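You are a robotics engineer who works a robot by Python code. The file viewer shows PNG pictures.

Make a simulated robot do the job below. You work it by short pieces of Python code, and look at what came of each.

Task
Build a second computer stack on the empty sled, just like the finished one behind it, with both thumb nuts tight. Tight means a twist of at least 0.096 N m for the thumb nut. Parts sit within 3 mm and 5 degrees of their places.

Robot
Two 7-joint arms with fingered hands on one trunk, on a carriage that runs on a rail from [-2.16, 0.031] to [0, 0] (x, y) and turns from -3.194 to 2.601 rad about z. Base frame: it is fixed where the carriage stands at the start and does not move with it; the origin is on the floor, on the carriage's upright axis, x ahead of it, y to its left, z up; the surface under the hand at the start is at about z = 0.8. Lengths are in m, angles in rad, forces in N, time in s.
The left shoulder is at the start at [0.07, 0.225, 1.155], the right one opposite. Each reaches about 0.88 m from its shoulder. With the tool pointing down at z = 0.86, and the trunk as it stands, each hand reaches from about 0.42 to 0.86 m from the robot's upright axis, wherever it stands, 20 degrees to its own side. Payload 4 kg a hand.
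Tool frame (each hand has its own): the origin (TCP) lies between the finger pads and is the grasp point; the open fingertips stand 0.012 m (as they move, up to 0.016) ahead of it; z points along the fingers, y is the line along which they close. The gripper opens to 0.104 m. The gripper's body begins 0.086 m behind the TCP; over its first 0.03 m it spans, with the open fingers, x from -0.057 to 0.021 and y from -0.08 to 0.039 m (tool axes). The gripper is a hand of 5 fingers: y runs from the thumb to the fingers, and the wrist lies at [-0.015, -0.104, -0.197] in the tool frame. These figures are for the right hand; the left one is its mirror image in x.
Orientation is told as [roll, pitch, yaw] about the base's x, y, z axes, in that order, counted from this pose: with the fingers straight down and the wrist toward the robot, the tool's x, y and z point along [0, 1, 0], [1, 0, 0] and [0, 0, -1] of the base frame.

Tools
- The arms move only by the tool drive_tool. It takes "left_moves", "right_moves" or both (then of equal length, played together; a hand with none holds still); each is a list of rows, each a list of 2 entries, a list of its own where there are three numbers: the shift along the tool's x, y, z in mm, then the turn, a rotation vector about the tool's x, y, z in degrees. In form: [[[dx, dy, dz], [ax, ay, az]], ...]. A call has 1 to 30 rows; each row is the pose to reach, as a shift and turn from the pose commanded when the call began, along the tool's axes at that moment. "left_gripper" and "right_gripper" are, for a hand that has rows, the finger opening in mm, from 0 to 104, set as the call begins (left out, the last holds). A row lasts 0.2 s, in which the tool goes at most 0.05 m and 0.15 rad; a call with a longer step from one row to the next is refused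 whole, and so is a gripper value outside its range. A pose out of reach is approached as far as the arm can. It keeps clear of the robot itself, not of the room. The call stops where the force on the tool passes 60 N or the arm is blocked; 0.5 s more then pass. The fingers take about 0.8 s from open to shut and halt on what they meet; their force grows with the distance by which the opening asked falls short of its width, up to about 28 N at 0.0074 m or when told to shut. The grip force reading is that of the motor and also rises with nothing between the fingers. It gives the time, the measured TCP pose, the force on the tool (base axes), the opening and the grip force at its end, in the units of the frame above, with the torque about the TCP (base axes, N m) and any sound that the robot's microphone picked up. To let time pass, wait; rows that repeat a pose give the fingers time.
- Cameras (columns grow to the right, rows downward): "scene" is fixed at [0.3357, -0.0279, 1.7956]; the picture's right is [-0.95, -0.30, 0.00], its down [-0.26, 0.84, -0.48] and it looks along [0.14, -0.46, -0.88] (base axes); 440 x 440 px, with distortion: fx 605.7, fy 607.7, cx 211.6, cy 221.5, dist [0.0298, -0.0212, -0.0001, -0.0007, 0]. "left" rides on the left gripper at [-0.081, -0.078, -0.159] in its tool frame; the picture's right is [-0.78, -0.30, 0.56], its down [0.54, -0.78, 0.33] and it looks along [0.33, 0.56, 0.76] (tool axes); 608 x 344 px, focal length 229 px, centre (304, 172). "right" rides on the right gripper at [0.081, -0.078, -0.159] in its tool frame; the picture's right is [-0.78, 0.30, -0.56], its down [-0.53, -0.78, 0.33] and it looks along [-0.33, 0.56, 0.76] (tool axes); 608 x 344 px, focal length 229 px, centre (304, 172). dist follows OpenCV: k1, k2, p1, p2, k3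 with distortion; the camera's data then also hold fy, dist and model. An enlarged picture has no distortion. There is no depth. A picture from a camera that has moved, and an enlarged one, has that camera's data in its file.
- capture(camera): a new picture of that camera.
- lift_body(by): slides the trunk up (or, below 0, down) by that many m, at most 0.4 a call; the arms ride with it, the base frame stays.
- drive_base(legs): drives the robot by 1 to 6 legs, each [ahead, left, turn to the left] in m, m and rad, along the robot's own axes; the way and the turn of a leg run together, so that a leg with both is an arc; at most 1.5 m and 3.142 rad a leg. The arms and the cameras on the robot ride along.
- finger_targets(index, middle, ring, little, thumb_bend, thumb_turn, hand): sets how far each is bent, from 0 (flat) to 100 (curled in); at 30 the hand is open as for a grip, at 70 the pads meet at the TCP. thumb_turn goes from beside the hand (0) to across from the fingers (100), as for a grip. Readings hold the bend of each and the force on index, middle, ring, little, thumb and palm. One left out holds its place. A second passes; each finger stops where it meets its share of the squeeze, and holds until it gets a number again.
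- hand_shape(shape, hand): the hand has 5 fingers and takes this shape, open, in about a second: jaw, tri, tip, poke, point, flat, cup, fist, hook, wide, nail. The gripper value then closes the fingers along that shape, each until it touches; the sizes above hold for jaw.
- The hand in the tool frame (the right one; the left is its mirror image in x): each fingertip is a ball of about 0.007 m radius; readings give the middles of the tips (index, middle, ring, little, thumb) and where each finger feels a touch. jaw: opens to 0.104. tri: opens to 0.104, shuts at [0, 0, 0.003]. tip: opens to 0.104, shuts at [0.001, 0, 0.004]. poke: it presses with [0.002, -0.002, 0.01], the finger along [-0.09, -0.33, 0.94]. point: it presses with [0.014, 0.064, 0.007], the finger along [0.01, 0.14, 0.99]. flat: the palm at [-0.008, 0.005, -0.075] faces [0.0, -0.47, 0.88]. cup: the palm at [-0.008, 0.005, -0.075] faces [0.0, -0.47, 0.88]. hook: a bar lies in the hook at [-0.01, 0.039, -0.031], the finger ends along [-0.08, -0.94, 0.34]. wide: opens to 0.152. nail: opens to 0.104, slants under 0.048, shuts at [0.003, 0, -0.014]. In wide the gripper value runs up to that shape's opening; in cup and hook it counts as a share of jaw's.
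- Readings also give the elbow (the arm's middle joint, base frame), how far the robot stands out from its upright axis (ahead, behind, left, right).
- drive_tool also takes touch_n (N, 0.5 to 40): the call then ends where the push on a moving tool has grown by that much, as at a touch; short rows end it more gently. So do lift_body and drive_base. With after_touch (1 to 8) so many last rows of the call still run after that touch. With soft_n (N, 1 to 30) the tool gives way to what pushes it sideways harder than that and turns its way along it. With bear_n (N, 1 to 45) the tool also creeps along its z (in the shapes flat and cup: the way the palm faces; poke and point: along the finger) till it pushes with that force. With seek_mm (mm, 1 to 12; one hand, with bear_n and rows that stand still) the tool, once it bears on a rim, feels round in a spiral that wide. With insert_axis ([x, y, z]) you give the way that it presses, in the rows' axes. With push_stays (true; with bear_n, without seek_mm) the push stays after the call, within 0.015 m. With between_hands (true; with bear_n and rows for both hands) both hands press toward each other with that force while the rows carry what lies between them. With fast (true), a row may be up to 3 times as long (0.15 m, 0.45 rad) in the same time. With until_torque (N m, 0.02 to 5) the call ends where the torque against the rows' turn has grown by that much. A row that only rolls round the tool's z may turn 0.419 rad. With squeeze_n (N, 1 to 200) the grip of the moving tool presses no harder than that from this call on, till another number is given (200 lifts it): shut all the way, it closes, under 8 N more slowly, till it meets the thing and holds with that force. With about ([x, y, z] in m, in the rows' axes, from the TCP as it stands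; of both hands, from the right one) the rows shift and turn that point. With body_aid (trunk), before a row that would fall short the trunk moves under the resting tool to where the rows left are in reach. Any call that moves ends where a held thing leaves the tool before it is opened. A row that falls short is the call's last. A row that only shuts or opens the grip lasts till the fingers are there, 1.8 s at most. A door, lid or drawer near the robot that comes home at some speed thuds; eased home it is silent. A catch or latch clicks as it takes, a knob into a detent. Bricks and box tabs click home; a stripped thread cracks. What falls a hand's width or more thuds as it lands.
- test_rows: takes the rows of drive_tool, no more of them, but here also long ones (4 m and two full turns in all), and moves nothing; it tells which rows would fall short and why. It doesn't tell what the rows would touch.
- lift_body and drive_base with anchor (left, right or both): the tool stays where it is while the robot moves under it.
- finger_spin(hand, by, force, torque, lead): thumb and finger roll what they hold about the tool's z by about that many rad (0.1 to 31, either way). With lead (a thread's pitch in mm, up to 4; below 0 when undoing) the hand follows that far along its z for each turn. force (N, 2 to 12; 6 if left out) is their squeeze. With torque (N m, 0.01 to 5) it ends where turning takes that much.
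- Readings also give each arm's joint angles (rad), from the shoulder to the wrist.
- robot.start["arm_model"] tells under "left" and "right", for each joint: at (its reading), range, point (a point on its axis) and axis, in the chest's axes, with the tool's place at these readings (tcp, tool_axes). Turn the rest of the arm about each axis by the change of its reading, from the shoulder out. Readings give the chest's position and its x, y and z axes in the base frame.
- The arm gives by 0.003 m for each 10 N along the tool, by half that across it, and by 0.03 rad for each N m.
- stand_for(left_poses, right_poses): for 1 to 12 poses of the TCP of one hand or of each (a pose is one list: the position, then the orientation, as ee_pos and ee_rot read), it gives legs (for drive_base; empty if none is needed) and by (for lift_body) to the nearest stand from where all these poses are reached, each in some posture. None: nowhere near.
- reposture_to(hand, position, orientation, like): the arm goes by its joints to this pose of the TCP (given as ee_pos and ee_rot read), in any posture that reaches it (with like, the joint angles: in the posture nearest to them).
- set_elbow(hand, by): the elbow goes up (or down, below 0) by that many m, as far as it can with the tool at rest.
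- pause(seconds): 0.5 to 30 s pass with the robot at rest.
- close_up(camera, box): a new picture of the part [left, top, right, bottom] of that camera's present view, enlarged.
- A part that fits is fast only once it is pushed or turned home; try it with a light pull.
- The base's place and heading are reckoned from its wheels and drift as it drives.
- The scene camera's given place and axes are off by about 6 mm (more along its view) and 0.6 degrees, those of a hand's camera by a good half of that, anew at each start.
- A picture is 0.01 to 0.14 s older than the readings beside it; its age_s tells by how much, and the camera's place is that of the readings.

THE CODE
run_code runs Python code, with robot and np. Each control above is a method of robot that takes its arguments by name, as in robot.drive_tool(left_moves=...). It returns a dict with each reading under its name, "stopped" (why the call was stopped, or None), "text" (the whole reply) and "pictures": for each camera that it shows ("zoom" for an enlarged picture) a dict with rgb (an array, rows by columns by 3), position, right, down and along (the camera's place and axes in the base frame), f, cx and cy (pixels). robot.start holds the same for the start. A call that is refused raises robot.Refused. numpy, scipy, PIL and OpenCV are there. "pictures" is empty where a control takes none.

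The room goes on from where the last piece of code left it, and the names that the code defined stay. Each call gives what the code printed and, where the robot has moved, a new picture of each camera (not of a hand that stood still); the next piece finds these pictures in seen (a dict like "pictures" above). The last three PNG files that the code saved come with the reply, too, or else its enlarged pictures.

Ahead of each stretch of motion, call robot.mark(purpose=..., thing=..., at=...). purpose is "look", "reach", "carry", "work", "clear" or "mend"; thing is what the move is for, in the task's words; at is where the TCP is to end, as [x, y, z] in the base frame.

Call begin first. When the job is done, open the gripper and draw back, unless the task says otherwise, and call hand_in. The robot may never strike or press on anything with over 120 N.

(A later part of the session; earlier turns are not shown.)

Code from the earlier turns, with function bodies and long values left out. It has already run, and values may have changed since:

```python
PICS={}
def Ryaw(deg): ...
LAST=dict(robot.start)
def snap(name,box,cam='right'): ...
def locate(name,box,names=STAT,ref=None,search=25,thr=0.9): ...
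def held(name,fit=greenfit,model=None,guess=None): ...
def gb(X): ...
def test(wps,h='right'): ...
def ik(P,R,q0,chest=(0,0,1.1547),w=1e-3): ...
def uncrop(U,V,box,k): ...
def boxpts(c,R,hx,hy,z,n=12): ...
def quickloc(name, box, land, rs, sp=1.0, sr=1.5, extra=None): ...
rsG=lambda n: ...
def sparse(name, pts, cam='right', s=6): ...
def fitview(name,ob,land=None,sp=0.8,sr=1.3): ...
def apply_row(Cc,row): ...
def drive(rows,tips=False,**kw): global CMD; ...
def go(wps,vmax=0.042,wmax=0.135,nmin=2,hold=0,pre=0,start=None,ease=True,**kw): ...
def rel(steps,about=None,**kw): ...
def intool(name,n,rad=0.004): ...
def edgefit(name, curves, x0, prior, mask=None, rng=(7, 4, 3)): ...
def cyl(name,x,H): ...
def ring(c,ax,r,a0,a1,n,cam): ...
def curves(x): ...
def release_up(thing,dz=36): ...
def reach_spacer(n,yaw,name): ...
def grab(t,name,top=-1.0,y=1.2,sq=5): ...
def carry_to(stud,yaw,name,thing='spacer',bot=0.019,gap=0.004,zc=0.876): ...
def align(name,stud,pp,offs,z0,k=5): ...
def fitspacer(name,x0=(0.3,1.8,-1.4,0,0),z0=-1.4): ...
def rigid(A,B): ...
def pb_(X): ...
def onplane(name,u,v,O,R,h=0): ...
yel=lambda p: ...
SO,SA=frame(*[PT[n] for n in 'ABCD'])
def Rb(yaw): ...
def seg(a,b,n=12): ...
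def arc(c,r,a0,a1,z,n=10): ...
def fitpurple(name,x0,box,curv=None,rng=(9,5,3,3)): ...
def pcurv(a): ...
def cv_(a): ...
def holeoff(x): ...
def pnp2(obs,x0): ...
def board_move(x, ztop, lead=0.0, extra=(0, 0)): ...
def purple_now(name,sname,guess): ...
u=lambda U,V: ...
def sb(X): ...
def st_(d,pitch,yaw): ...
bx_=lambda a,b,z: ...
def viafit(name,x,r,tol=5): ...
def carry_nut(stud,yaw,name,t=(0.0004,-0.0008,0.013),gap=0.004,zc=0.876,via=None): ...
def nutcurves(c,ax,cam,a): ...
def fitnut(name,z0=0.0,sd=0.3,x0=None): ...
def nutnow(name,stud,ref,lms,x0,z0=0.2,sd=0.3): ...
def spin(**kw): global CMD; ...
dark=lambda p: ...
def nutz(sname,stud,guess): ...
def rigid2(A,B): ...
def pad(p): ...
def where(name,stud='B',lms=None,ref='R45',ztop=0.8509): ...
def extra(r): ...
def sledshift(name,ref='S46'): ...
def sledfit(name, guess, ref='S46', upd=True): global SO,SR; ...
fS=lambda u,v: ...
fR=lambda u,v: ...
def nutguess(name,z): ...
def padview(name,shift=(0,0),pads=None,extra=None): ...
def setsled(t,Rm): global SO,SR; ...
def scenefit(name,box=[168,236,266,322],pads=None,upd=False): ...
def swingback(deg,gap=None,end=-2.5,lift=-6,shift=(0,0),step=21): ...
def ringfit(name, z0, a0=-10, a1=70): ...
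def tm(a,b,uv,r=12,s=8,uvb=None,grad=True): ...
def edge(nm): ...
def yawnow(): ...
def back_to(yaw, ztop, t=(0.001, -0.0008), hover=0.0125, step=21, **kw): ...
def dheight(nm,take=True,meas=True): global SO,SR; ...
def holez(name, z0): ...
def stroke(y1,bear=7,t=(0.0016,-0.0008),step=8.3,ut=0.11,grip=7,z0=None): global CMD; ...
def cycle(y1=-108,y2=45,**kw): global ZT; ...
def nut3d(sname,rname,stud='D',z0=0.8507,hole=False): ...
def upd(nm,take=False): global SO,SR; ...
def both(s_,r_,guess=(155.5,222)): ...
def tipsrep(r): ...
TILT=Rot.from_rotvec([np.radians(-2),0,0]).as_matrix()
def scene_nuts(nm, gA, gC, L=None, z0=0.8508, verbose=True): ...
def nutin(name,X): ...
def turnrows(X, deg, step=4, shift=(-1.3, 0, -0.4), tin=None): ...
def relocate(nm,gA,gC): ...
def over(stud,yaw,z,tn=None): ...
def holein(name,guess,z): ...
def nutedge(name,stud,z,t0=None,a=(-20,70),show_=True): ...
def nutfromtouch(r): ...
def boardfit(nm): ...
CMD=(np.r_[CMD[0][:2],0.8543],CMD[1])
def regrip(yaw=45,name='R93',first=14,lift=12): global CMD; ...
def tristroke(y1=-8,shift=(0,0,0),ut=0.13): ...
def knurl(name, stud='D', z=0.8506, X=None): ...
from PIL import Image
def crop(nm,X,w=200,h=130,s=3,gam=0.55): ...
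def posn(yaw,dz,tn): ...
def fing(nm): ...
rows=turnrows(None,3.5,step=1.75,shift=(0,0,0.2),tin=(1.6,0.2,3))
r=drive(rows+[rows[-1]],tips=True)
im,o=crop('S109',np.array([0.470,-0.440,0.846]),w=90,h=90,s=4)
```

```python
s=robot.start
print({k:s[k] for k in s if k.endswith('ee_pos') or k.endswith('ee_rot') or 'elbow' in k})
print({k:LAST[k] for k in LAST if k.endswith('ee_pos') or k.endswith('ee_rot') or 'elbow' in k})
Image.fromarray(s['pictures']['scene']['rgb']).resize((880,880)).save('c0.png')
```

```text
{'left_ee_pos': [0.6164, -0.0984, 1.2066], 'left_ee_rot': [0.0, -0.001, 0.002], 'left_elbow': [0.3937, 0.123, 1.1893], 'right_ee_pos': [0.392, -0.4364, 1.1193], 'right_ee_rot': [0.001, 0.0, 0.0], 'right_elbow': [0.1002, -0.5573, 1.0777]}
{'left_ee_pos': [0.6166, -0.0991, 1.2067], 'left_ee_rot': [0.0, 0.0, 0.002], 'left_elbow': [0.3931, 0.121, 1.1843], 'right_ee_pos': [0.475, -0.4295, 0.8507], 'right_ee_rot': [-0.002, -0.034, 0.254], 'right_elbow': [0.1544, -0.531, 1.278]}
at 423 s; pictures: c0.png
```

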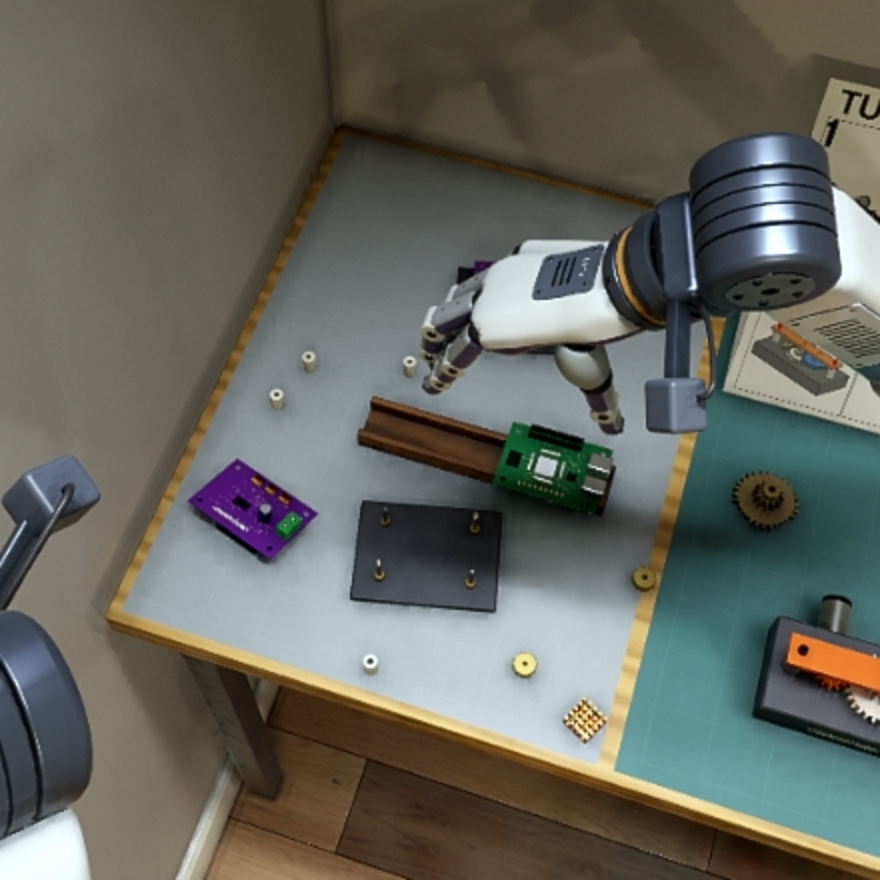

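```python
robot.mark(purpose='clear',thing='near thumb nut',at=[0.40,-0.45,1.05])
P0,R0_=CMD; nutc=P0+R0_@np.array([0.0016,0.0012,0.002])
r=rel([((0,0,3.5),(0,0,7)),((0,0,10),(0,0,12)),((0,0,26),(0,0,15))],about=nutc,grip=18,tips=True);extra(r)
assert not r['stopped'] and r['right_ee_pos'][2]>0.87
r=go([(np.array([0.462,-0.436,0.94]),Ryaw(30)@TILT),(np.array([0.40,-0.45,1.05]),Ryaw(30))],grip=104);extra(r)
snap('S110',[176,232,274,318],'scene')
relocate('S110',(200,97),(412,330))
print('sled',(SO*1e3).round(1),np.degrees(np.arctan2(SR[1,0],SR[0,0])).round(2))
boardfit('S110')
Image.fromarray(PICS['S110']['rgb']).resize((1176,1032),Image.BICUBIC).save('c0.png')
```

```text
3 rows t 423.8 stop: None | P [ 0.4744 -0.4285  0.8772] rpy [ 0.06 -2.06 29.16] F [0.1, 0.6, 0.3] T [0.0, 0.02, -0.02] gap 0.0189 grip 0.1 ff [0.0, 0.0, 0.1, 0.0, 0.0, 0.0]
[[  9.   15.7   4.1]
 [ -9.   14.7   3.1]
 [-24.9  -7.  -60.8]
 [-37.5  -6.6 -67. ]
 [ -0.2 -16.7   3.3]] [63.0, 64.0, 99.0, 100.0, 63.0, 100.0]
   err [ 0.   1.4 -1.1] [-0.03 -0.13 -0.28]   cam-TCP [ 475.2 -429.7  877.4] [-0.12 -2.1  29.2 ]
['right_contact_force: [0.1, 0.6, 0.3]', 'right_torque: [0.0, 0.02, -0.02]', "right joints allow a turn about the tool's z of: [0.698, -6.283]"]
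6 rows t 425.6 stop: None | P [ 0.4018 -0.4483  1.0487] rpy [ 0.11 -0.06 29.85] F [0.4, -0.5, 0.4] T [0.02, 0.03, -0.02] gap 0.0953 grip 0.0 ff [0.0, 0.1, 0.0, 0.0, 0.0, 0.0]
   err [ 2.3  0.9 -0.8] [ 0.05 -0.04 -0.15]   cam-TCP [ 402.4 -449.1 1049.2] [ 0.03 -0.06 29.85]
['right_contact_force: [0.4, -0.5, 0.4]', 'right_torque: [0.02, 0.03, -0.02]', "right joints allow a turn about the tool's z of: [0.349, -5.934]"]
rot -0.57 res [[0.01, -0.01], [-0.01, 0.01]]
edgefit 60 pts median err 0.22
edgefit 60 pts median err 0.21
S110 {'B': np.float64(851.59), 'D': np.float64(851.72)}
sled centre [ 435.  -454.2    0. ] angle -0.57 moved 21.742976602606227 {'B': [394.8, -479.7, 845.2], 'D': [475.3, -428.6, 845.2]}
rot -0.23 res [[-0.06, -0.03], [-0.09, 0.17], [0.11, 0.04], [-0.04, -0.03], [0.22, 0.03], [-0.08, -0.06], [-0.08, 0.02], [-0.08, -0.06], [0.07, -0.01], [-0.08, -0.06], [0.13, 0.01]]
rot -0.23 res [[-0.06, -0.03], [-0.09, 0.17], [0.11, 0.04], [-0.04, -0.03], [0.22, 0.03], [-0.08, -0.06], [-0.08, 0.02], [-0.08, -0.06], [0.07, -0.01], [-0.08, -0.06], [0.13, 0.01]]
sled [ 435.  -454.2    0. ] -0.57
rot -0.23 res [[-0.06, -0.04], [-0.09, 0.17], [0.11, 0.04], [-0.05, -0.03], [0.22, 0.03], [-0.08, -0.06], [-0.08, 0.02], [-0.08, -0.06], [0.07, -0.01], [-0.08, -0.06], [0.01, -0.0], [0.13, 0.01]]
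rot -0.23 res [[-0.06, -0.04], [-0.09, 0.17], [0.11, 0.04], [-0.05, -0.03], [0.22, 0.03], [-0.08, -0.06], [-0.08, 0.02], [-0.08, -0.06], [0.07, -0.01], [-0.08, -0.06], [0.01, -0.0], [0.13, 0.01]]
board centre - sled centre [ 0.42 -0.01  0.  ]
at 426 s; pictures: scene, right, c0.png
```

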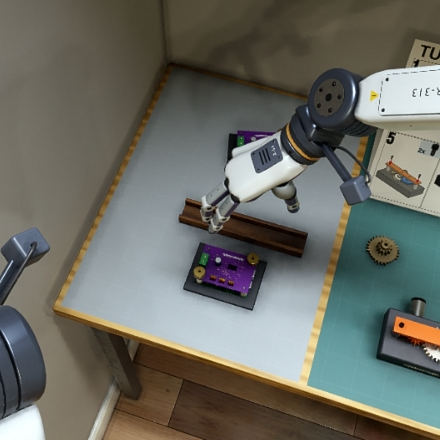

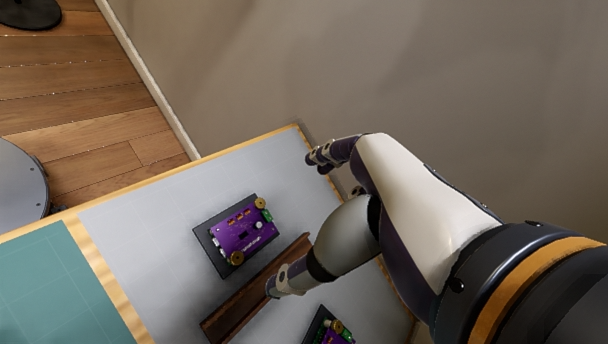

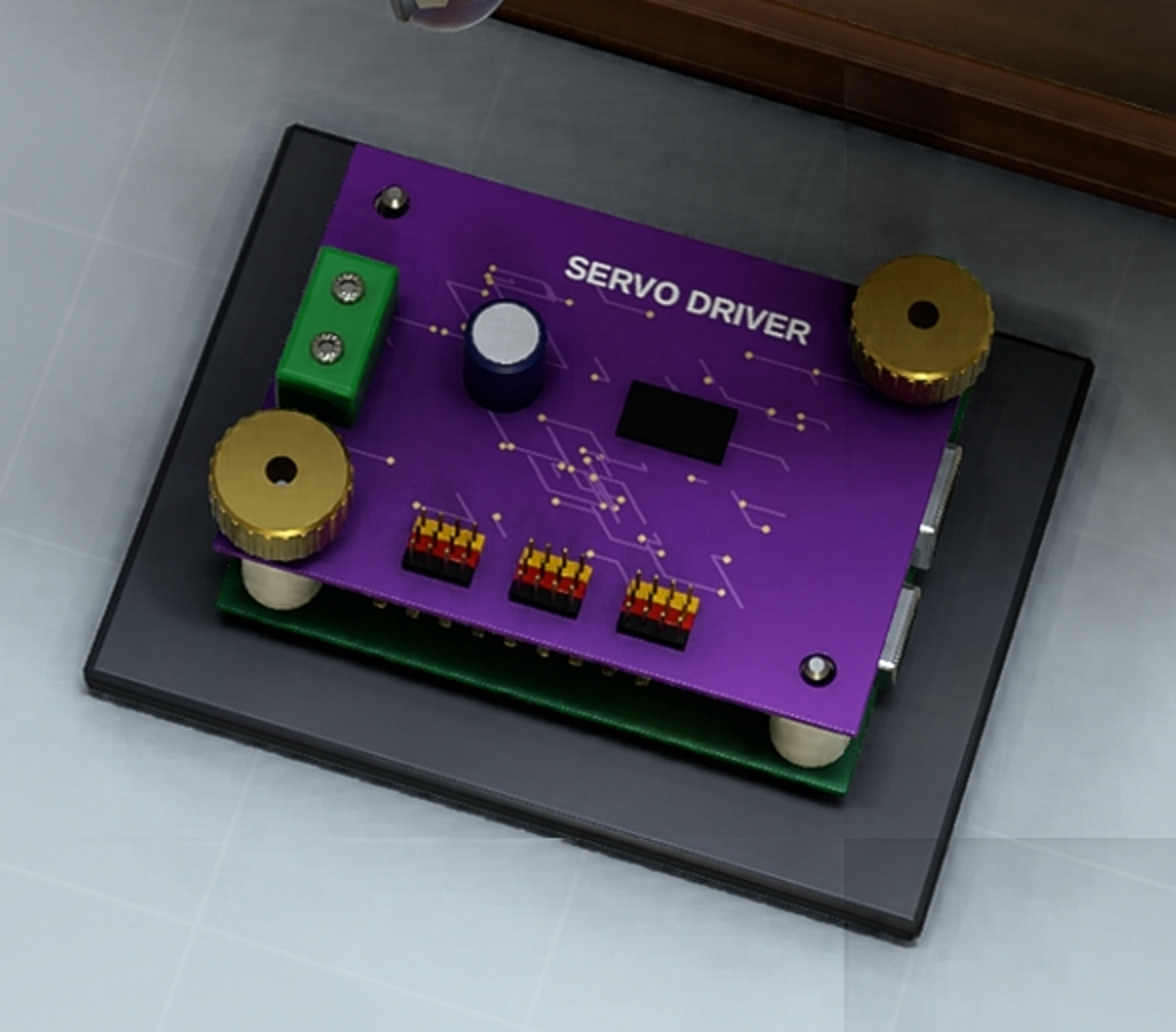

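```python
print([k for k in PICS if k.startswith('SM') or 'M' in k])
if 'SM' in PICS:
    a=Image.fromarray(PICS['SM']['rgb']);a=a.resize((int(a.width*2.2),int(a.height*2.2)),Image.BICUBIC);a.save('c0.png')
snap('R113',[185,185,290,285])
q=PICS['R113']['rgb'];print(q.shape)
q=(255*(q/255.)**0.7).astype(np.uint8)
Image.fromarray(q).resize((q.shape[1]*3//2,q.shape[0]*3//2),Image.BICUBIC).save('c1.png')
z=robot.capture(camera='left')['pictures']['left'];Image.fromarray(z['rgb']).save('c2.png')
```

```text
['SM']
(600, 630, 3)
at 430 s; pictures: c0.png, c1.png, c2.png
```

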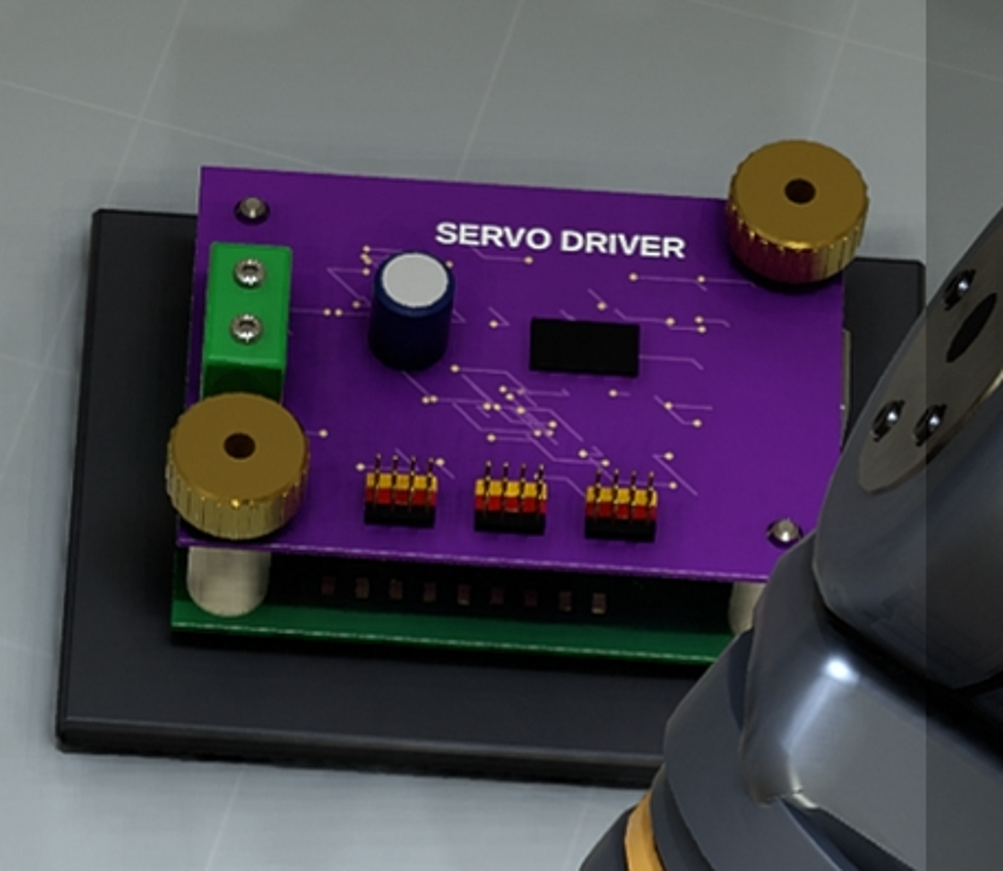

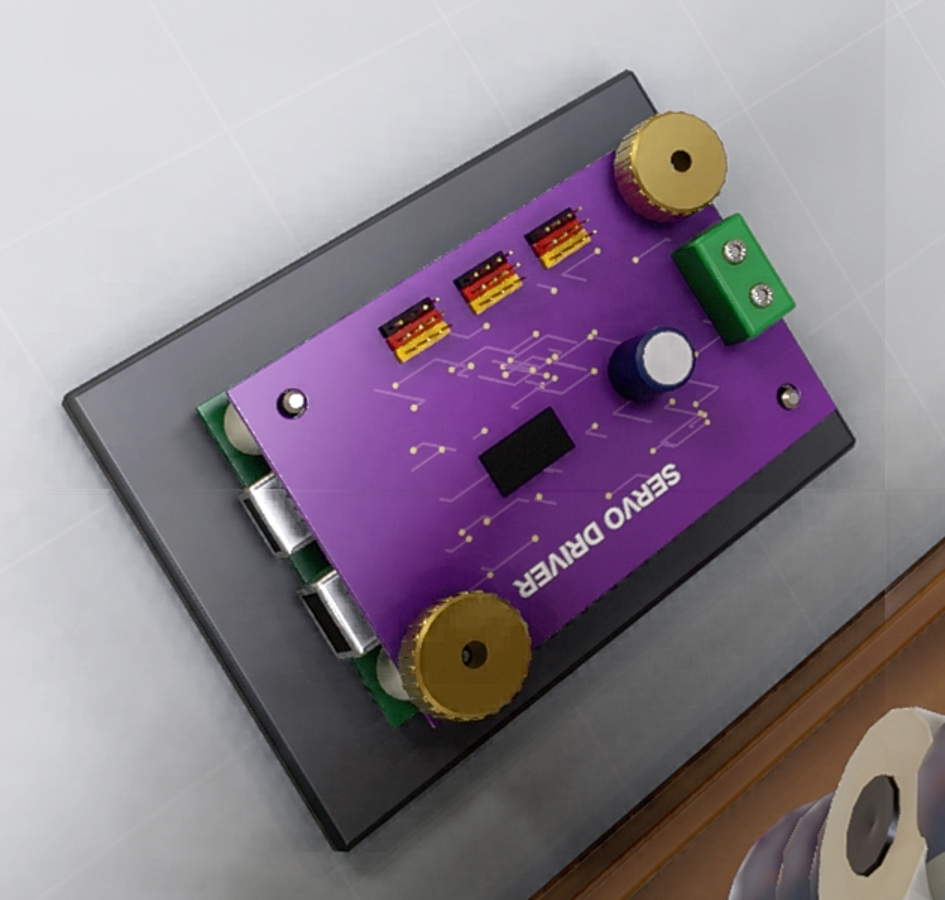

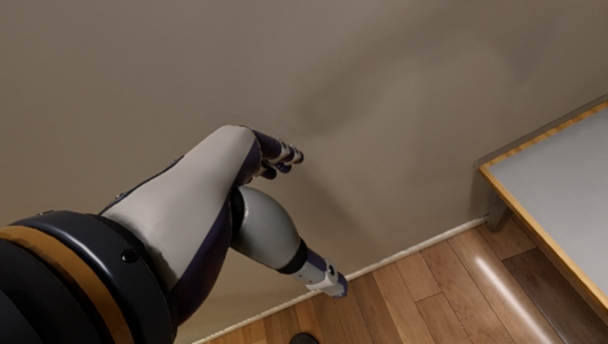

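Request:
hand_in()

```text
Handed in.
```

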